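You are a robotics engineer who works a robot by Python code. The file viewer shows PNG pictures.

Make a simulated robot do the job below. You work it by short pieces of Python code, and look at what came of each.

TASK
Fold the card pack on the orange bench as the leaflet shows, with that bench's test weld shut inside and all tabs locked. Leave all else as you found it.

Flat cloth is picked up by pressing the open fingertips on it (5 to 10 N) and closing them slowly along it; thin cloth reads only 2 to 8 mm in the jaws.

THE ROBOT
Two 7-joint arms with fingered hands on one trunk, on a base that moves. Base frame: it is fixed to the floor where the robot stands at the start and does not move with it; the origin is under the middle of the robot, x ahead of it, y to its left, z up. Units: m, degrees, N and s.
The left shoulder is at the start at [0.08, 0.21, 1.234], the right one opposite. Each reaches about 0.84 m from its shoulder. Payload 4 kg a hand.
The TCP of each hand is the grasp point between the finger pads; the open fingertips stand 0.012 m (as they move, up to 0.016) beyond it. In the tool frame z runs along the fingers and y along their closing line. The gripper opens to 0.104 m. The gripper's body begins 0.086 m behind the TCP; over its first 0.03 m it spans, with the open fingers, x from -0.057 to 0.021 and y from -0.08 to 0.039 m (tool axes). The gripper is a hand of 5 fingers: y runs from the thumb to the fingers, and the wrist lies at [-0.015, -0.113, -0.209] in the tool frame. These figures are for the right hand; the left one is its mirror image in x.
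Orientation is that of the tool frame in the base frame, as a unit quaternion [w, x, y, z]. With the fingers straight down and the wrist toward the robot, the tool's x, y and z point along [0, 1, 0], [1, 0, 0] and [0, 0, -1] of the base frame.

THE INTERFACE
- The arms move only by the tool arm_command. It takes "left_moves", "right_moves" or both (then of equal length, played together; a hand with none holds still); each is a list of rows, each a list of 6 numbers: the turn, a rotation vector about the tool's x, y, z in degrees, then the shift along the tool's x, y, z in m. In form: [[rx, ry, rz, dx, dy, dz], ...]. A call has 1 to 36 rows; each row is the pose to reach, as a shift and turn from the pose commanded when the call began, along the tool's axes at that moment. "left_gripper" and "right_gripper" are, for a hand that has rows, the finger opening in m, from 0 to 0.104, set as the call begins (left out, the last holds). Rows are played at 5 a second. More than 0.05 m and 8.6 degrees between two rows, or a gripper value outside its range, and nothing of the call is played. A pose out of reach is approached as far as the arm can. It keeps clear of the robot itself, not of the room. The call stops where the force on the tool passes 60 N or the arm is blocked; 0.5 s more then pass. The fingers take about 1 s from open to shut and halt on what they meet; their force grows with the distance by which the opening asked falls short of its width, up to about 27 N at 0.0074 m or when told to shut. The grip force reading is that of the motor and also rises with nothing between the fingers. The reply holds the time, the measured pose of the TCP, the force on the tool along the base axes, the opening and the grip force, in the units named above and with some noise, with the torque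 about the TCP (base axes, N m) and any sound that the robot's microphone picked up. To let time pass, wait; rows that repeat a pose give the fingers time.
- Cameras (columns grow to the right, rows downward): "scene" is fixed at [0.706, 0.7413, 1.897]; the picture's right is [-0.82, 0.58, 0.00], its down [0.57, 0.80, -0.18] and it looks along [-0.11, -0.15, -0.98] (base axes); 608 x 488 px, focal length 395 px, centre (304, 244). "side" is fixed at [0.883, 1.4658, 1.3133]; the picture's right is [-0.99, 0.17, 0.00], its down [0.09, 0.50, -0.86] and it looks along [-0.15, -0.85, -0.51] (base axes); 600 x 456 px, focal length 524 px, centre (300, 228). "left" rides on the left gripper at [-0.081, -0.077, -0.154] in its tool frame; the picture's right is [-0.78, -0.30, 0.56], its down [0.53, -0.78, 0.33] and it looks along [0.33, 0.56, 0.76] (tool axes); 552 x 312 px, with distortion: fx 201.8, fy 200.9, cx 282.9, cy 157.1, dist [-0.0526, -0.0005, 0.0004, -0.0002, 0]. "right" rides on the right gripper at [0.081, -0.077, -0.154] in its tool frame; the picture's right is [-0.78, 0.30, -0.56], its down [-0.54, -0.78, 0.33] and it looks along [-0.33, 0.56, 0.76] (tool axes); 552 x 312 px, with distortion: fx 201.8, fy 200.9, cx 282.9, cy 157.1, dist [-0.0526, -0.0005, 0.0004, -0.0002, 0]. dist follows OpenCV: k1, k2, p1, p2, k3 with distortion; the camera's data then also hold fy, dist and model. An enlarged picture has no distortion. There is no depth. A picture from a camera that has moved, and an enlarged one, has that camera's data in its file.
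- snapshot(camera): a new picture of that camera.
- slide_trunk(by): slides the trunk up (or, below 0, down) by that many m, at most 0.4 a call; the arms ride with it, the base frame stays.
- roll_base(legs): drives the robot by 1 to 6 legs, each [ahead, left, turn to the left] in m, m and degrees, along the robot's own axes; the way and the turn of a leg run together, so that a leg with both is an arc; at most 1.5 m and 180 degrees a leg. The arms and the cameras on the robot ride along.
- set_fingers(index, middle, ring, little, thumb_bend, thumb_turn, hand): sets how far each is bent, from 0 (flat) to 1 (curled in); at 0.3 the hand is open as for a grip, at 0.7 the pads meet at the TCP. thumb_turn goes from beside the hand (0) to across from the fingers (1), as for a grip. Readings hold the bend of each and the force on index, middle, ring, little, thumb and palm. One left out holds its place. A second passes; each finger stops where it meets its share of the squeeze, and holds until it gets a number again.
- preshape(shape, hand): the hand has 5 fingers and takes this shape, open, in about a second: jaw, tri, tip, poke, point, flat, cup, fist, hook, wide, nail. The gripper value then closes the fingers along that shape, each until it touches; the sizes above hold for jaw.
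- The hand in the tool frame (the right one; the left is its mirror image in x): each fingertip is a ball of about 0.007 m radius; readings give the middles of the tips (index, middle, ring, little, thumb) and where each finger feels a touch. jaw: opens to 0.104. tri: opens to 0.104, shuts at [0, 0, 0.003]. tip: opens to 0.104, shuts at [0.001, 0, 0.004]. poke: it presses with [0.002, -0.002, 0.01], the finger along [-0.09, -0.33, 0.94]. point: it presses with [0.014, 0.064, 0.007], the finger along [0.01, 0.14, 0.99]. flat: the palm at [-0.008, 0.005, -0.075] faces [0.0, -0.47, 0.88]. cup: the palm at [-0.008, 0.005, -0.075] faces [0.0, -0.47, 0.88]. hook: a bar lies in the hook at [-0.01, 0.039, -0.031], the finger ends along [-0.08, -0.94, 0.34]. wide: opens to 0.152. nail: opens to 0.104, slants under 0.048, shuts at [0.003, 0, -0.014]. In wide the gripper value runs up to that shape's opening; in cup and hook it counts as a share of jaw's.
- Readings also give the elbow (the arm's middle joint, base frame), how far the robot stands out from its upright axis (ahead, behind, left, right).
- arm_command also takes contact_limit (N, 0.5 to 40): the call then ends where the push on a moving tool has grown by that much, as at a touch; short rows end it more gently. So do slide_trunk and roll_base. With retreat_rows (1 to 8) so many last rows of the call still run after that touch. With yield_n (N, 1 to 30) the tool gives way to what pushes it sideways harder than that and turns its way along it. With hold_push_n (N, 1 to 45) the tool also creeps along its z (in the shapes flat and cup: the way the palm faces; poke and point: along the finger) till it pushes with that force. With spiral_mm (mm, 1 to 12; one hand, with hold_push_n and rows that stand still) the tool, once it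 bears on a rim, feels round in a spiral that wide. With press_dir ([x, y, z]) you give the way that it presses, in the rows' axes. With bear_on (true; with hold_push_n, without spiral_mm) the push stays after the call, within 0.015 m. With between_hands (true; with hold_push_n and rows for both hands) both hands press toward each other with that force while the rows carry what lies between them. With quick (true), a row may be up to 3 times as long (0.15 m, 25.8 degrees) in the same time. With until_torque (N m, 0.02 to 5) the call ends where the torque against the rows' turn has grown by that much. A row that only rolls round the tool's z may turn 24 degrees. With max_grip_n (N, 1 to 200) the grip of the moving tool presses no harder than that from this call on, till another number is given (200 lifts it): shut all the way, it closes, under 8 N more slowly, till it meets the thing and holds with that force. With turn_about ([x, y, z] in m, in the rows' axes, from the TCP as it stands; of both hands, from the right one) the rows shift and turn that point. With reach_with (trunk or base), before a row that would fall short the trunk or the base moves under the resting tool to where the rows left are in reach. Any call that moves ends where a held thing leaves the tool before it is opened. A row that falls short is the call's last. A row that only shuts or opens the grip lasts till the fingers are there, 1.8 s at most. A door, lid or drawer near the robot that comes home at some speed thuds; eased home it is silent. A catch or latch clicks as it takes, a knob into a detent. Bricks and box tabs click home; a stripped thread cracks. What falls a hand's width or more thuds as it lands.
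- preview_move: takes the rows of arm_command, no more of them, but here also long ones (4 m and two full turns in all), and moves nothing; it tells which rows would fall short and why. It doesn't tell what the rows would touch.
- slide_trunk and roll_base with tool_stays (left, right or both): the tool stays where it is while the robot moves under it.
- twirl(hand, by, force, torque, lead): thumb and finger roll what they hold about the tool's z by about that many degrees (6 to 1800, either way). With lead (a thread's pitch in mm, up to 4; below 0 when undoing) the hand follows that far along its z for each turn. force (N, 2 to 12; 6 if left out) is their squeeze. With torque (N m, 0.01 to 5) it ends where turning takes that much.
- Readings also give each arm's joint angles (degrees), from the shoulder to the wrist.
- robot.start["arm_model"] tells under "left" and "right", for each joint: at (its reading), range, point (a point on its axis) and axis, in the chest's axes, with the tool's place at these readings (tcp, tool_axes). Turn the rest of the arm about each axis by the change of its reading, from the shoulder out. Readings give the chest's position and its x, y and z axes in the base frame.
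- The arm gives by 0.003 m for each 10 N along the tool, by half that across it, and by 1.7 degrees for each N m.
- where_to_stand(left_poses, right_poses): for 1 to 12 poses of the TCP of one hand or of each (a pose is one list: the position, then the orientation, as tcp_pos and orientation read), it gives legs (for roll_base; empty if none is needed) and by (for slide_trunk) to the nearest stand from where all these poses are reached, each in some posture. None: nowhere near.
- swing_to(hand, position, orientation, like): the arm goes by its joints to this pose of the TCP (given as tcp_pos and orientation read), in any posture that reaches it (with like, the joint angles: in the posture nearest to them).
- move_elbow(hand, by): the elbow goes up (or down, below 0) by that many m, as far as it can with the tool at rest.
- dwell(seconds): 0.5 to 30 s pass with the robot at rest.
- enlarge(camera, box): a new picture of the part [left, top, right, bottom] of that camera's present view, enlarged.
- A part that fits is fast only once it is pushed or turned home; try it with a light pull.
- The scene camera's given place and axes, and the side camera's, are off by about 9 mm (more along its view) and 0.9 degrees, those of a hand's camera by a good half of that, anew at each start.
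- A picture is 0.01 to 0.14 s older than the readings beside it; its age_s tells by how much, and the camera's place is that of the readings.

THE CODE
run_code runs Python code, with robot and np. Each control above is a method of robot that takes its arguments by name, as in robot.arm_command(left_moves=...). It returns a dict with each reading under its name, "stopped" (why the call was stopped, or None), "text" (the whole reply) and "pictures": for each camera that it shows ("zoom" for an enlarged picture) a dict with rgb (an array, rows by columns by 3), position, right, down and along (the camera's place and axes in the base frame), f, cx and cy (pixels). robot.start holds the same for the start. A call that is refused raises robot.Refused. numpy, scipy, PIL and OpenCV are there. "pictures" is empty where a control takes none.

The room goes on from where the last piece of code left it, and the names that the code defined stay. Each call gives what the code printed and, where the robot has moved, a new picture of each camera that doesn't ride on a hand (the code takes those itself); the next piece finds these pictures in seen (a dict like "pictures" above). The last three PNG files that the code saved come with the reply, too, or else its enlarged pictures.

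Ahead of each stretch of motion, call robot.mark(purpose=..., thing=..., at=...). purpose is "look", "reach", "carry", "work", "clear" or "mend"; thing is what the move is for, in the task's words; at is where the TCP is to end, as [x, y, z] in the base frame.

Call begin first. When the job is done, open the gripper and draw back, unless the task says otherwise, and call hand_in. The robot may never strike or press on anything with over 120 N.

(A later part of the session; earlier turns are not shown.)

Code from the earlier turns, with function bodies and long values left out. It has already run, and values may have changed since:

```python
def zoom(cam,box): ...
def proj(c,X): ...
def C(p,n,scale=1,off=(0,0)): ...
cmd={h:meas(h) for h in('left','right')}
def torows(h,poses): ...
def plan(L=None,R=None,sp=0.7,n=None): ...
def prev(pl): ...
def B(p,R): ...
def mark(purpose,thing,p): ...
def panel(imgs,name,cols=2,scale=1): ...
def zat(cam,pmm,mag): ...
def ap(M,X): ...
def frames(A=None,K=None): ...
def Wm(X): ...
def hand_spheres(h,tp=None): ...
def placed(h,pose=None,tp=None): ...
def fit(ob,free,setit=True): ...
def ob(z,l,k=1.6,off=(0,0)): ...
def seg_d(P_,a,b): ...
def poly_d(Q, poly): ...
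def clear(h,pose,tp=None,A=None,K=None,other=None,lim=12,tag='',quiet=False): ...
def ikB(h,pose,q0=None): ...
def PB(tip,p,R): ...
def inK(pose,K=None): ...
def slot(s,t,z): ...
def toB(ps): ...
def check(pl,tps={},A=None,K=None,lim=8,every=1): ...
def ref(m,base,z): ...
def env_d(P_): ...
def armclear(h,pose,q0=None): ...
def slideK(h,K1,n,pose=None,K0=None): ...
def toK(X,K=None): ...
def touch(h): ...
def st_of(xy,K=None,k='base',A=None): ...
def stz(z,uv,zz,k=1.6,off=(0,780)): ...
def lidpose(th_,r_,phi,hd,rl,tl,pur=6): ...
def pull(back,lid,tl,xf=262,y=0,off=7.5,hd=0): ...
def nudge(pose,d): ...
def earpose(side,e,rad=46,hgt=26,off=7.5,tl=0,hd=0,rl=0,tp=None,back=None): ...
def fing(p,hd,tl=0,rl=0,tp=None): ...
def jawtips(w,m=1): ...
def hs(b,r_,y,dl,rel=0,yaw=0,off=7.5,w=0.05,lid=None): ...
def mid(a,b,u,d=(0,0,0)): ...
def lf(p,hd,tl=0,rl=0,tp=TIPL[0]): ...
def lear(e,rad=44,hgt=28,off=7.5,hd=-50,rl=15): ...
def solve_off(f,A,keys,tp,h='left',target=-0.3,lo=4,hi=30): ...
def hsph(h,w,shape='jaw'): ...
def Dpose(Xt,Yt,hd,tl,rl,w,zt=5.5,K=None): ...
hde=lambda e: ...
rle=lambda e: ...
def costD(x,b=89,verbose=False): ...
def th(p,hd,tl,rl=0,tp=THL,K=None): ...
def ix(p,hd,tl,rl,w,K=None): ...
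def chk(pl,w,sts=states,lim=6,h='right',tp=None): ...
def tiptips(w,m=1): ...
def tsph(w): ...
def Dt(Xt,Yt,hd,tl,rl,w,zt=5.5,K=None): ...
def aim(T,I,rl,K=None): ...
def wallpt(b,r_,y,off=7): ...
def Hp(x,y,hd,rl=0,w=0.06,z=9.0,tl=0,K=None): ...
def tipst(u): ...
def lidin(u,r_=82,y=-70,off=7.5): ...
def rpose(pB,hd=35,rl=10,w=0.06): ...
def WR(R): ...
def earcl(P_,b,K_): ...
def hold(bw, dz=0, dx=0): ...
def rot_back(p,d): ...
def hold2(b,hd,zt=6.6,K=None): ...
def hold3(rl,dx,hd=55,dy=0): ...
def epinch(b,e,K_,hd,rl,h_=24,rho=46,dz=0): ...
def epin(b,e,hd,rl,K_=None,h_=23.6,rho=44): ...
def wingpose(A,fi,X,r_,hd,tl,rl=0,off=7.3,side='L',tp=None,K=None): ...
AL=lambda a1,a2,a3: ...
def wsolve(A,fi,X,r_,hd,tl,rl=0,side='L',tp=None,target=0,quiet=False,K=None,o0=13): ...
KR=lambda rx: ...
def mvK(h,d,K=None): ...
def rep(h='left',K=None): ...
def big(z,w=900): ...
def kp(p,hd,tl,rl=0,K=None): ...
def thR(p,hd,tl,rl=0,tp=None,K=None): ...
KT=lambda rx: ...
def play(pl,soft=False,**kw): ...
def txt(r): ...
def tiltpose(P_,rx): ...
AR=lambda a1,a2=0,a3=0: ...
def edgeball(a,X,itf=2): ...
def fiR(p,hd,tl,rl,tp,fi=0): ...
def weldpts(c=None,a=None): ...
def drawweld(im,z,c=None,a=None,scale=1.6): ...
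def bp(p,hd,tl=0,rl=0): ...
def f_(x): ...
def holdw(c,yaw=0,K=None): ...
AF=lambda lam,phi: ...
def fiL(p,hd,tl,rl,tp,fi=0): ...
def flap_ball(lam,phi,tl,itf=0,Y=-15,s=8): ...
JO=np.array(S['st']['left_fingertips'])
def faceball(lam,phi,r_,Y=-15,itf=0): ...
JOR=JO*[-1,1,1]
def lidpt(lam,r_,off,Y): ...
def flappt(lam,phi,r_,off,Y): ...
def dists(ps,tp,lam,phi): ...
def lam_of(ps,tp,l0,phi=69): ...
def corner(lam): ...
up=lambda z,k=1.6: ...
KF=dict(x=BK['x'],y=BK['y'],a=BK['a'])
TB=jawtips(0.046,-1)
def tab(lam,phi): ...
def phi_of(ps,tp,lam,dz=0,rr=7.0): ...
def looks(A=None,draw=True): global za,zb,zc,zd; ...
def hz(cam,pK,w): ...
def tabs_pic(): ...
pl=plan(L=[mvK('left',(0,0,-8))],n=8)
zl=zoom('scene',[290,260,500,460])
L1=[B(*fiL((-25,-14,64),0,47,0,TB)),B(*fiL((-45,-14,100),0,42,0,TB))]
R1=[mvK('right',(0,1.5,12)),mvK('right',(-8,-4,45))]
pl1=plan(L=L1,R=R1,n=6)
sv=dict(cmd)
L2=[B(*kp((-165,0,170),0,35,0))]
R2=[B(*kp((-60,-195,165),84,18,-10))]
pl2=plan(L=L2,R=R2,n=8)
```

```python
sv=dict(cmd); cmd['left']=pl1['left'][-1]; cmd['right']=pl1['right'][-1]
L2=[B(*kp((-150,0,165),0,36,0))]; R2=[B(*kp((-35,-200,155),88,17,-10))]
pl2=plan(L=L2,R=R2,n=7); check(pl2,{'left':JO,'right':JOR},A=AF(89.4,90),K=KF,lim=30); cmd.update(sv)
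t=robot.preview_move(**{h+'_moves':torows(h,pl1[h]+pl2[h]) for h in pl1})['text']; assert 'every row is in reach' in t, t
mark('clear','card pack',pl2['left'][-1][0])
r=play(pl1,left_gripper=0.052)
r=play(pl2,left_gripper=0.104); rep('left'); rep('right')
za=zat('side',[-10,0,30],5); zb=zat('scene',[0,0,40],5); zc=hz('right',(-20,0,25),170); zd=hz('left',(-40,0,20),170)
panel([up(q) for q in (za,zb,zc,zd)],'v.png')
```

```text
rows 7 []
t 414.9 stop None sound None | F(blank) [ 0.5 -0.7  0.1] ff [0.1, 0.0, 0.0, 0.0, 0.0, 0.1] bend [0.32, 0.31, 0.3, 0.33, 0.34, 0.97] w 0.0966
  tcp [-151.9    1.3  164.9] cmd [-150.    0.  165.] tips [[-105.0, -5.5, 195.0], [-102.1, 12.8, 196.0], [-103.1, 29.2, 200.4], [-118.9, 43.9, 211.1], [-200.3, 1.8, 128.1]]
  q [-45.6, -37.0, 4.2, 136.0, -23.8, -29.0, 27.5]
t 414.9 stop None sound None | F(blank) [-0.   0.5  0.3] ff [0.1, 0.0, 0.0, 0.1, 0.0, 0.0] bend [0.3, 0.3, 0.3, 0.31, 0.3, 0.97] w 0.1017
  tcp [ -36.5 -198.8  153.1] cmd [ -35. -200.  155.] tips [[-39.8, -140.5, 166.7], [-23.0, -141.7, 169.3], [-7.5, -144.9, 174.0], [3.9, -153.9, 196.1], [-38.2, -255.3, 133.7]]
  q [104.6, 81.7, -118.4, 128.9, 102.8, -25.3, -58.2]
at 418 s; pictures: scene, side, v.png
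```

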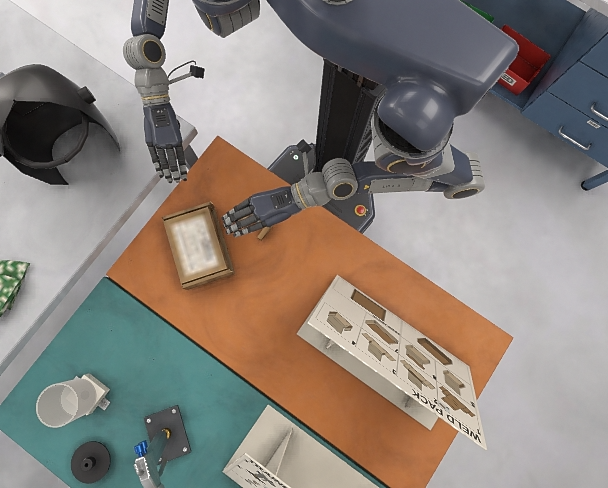

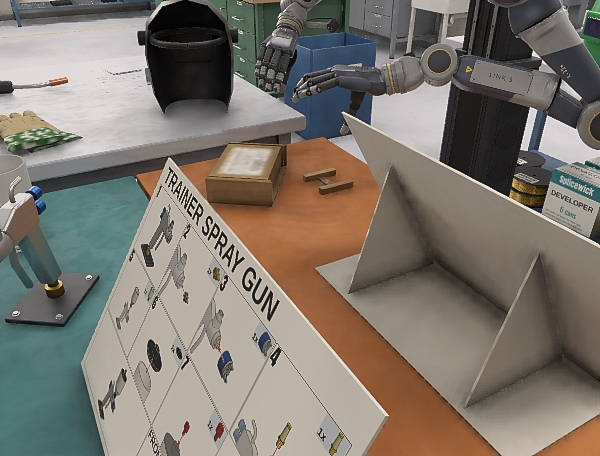

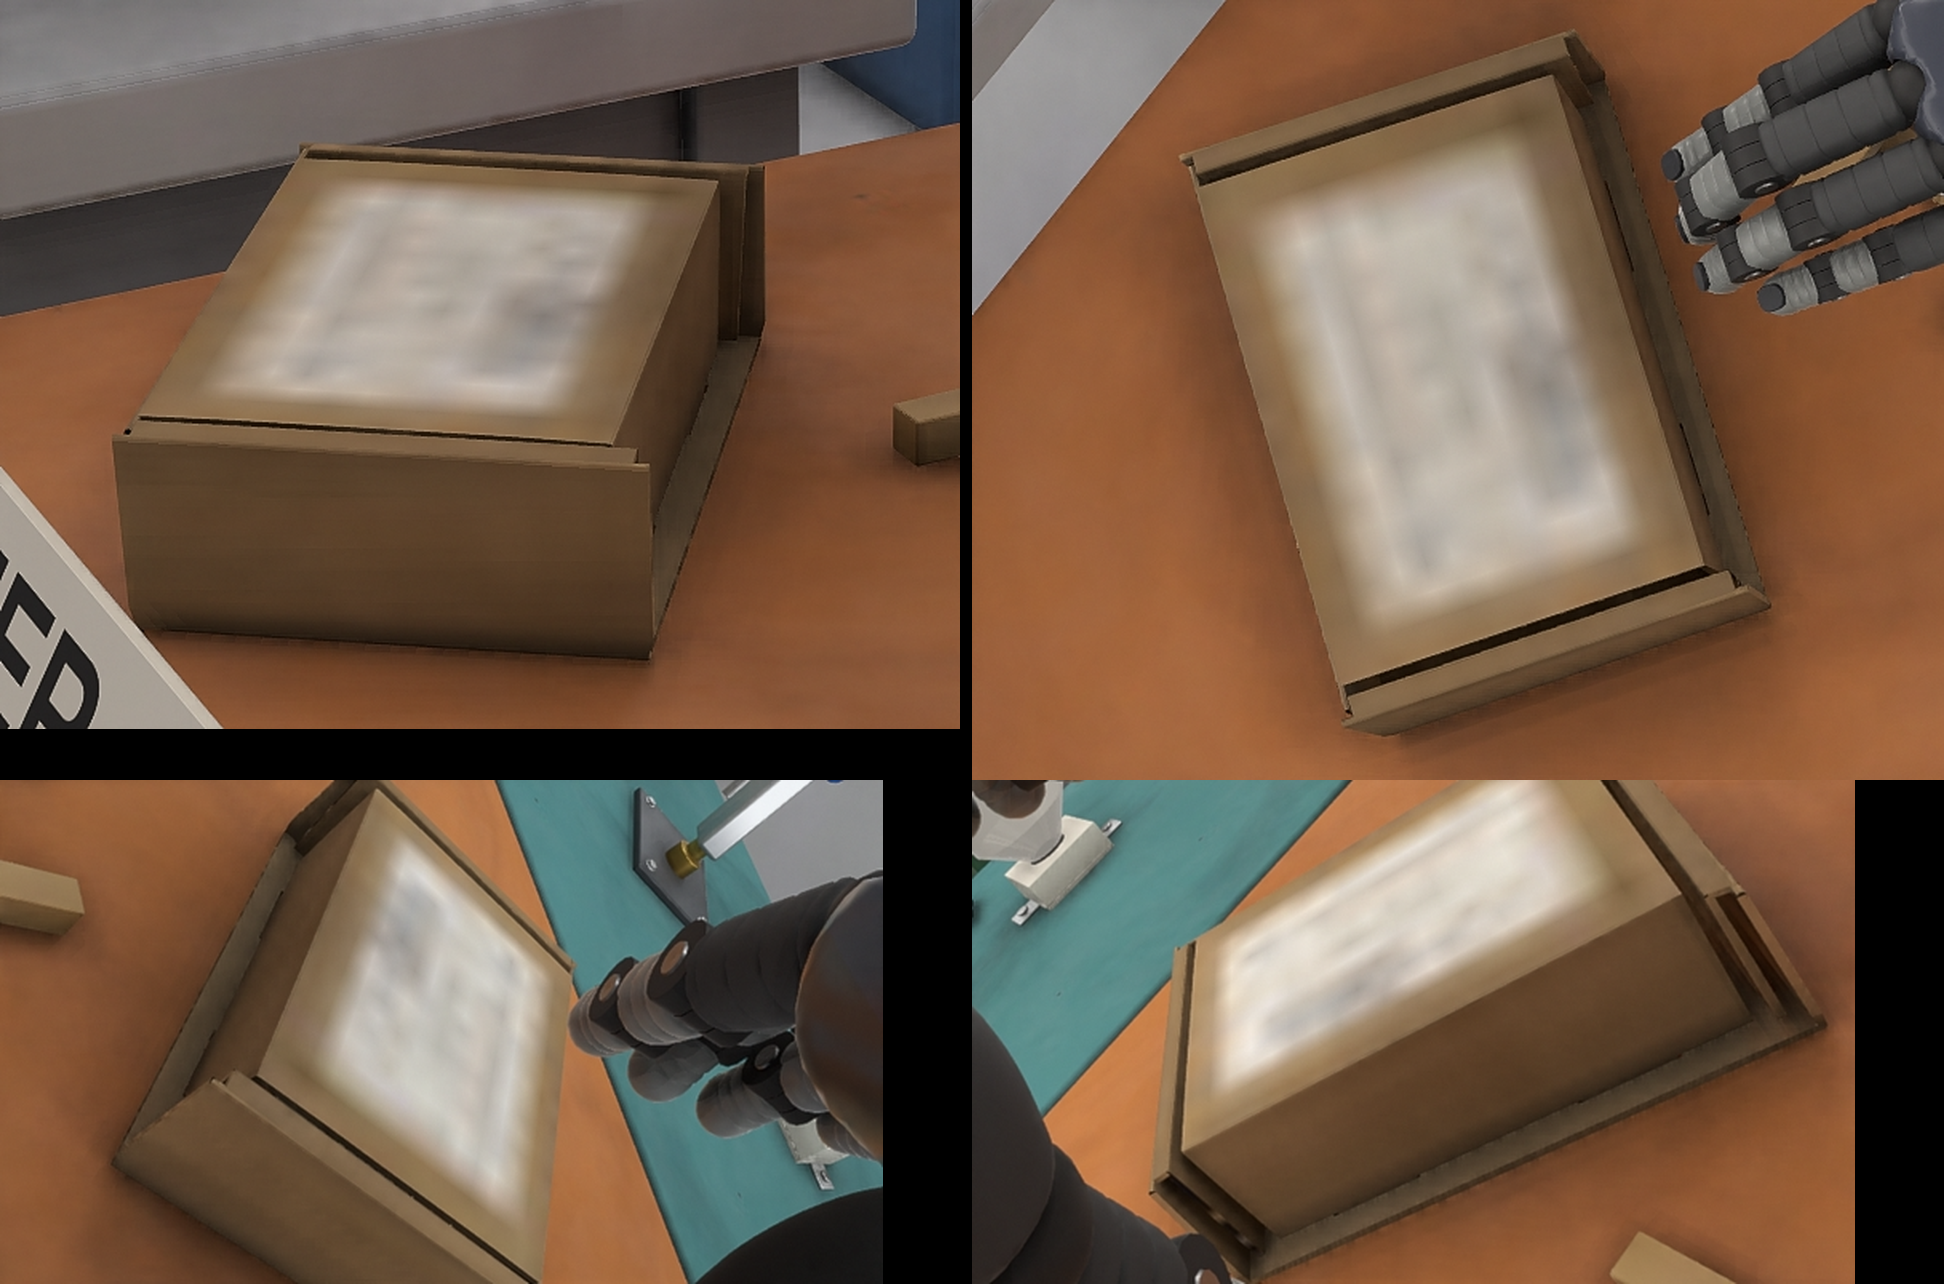

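```python
st0=robot.start['pictures']
n1=robot.snapshot('scene')['pictures']['scene']; n2=robot.snapshot('side')['pictures']['side']
panel([up(st0['scene'],1.5),up(n1,1.5),up(st0['side'],1.5),up(n2,1.5)],'v.png')
def blend(a,b):
    g=lambda x: np.asarray(x['rgb']).astype(float).mean(2)
    A_,B_=g(a),g(b); B_=B_*A_.mean()/B_.mean()
    return dict(rgb=np.clip(np.dstack([A_,B_,B_]),0,255).astype(np.uint8))
panel([up(blend(st0['scene'],n1),1.6),up(blend(st0['side'],n2),1.6)],'w.png')
```

```text
Traceback (most recent call last):
  File "code232", line 2, in <module>
    n1=robot.snapshot('scene')['pictures']['scene']; n2=robot.snapshot('side')['pictures']['side']
       ~~~~~~~~~~~~~~^^^^^^^^^
TypeError: Robot.__getattr__.<locals>.call() takes 0 positional arguments but 1 was given
at 418 s; pictures: none, as the robot has not moved
```

```python
st0=robot.start['pictures']
n1=robot.snapshot(camera='scene')['pictures']['scene']; n2=robot.snapshot(camera='side')['pictures']['side']
panel([up(st0['scene'],1.5),up(n1,1.5),up(st0['side'],1.5),up(n2,1.5)],'v.png')
def blend(a,b):
    g=lambda x: np.asarray(x['rgb']).astype(float).mean(2)
    A_,B_=g(a),g(b); B_=B_*A_.mean()/B_.mean()
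    return dict(rgb=np.clip(np.dstack([A_,B_,B_]),0,255).astype(np.uint8))
panel([up(blend(st0['scene'],n1),1.6),up(blend(st0['side'],n2),1.6)],'w.png')
```

```text
at 420 s; pictures: v.png, w.png
```

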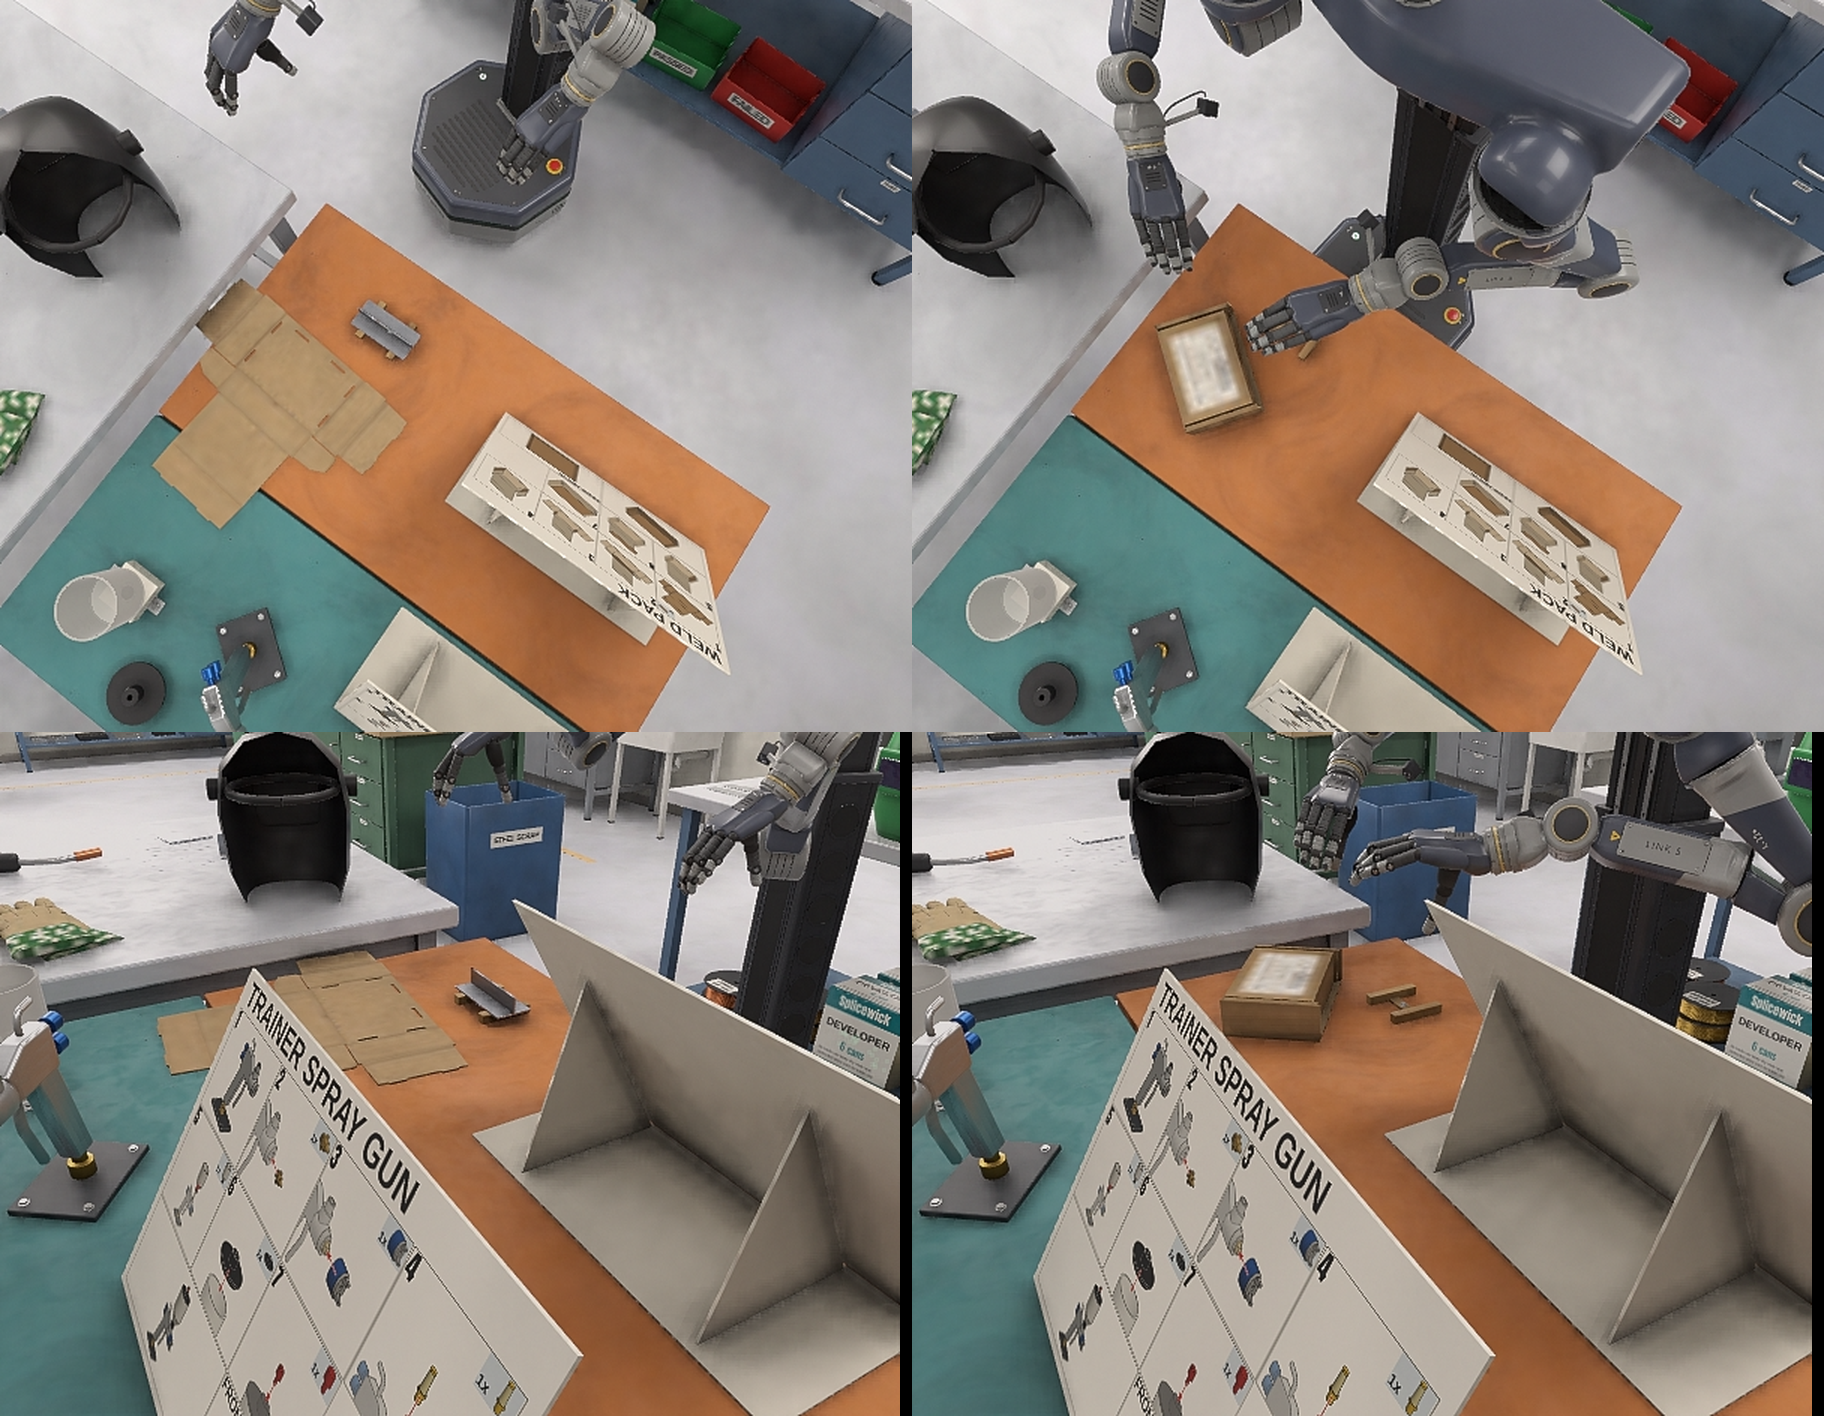

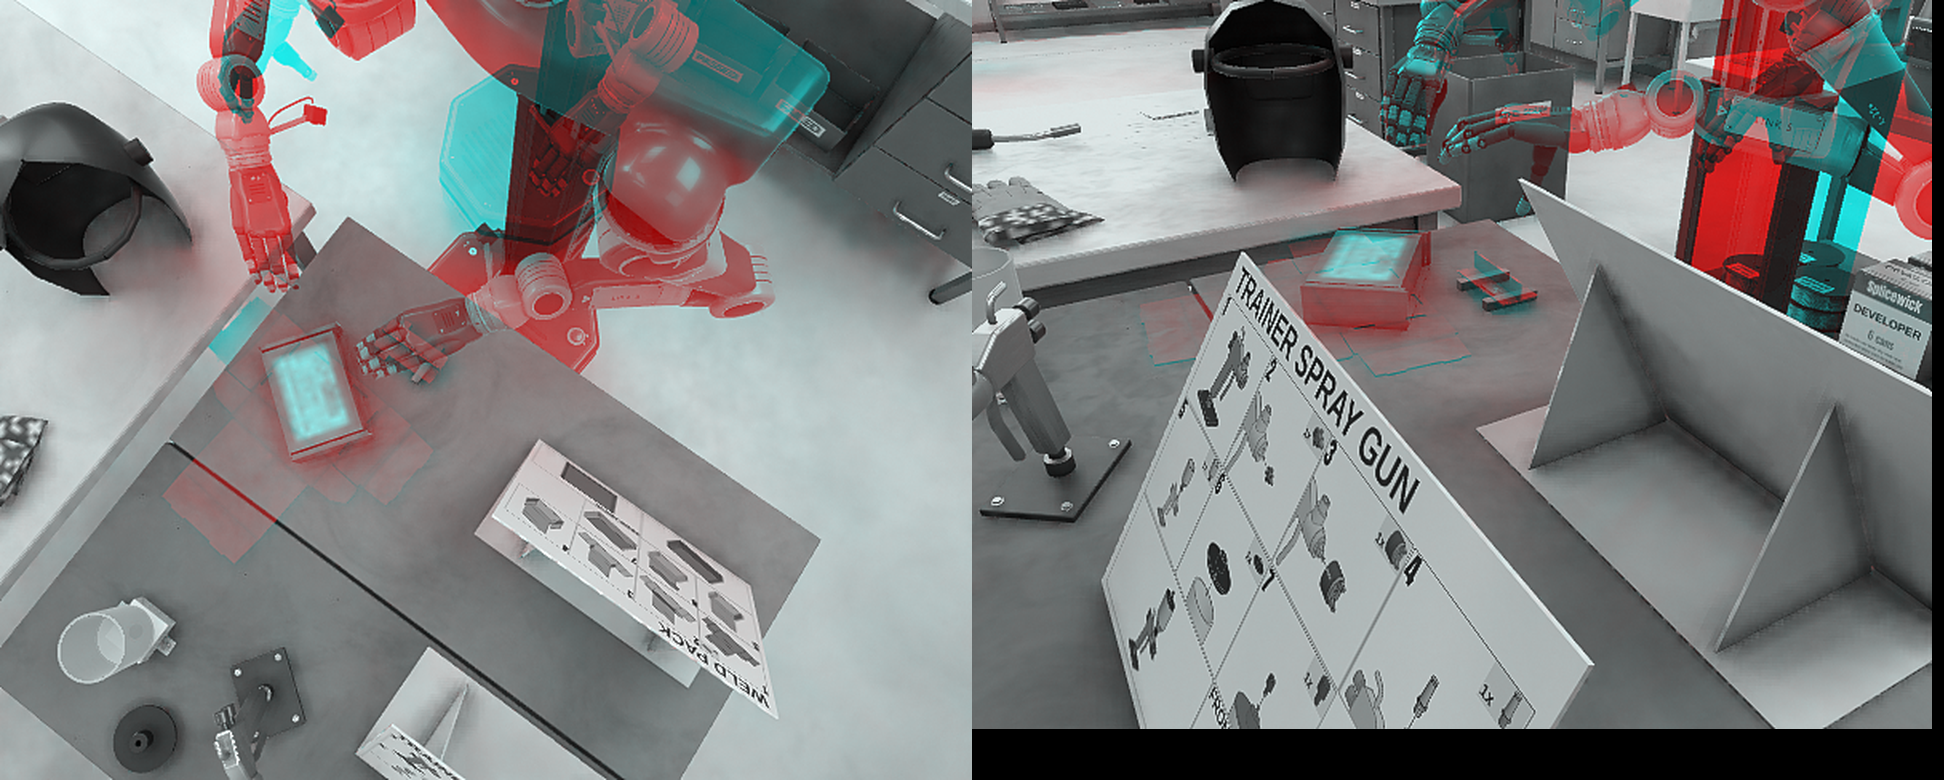

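Request:
hand_in()

```text
Handed in.
```

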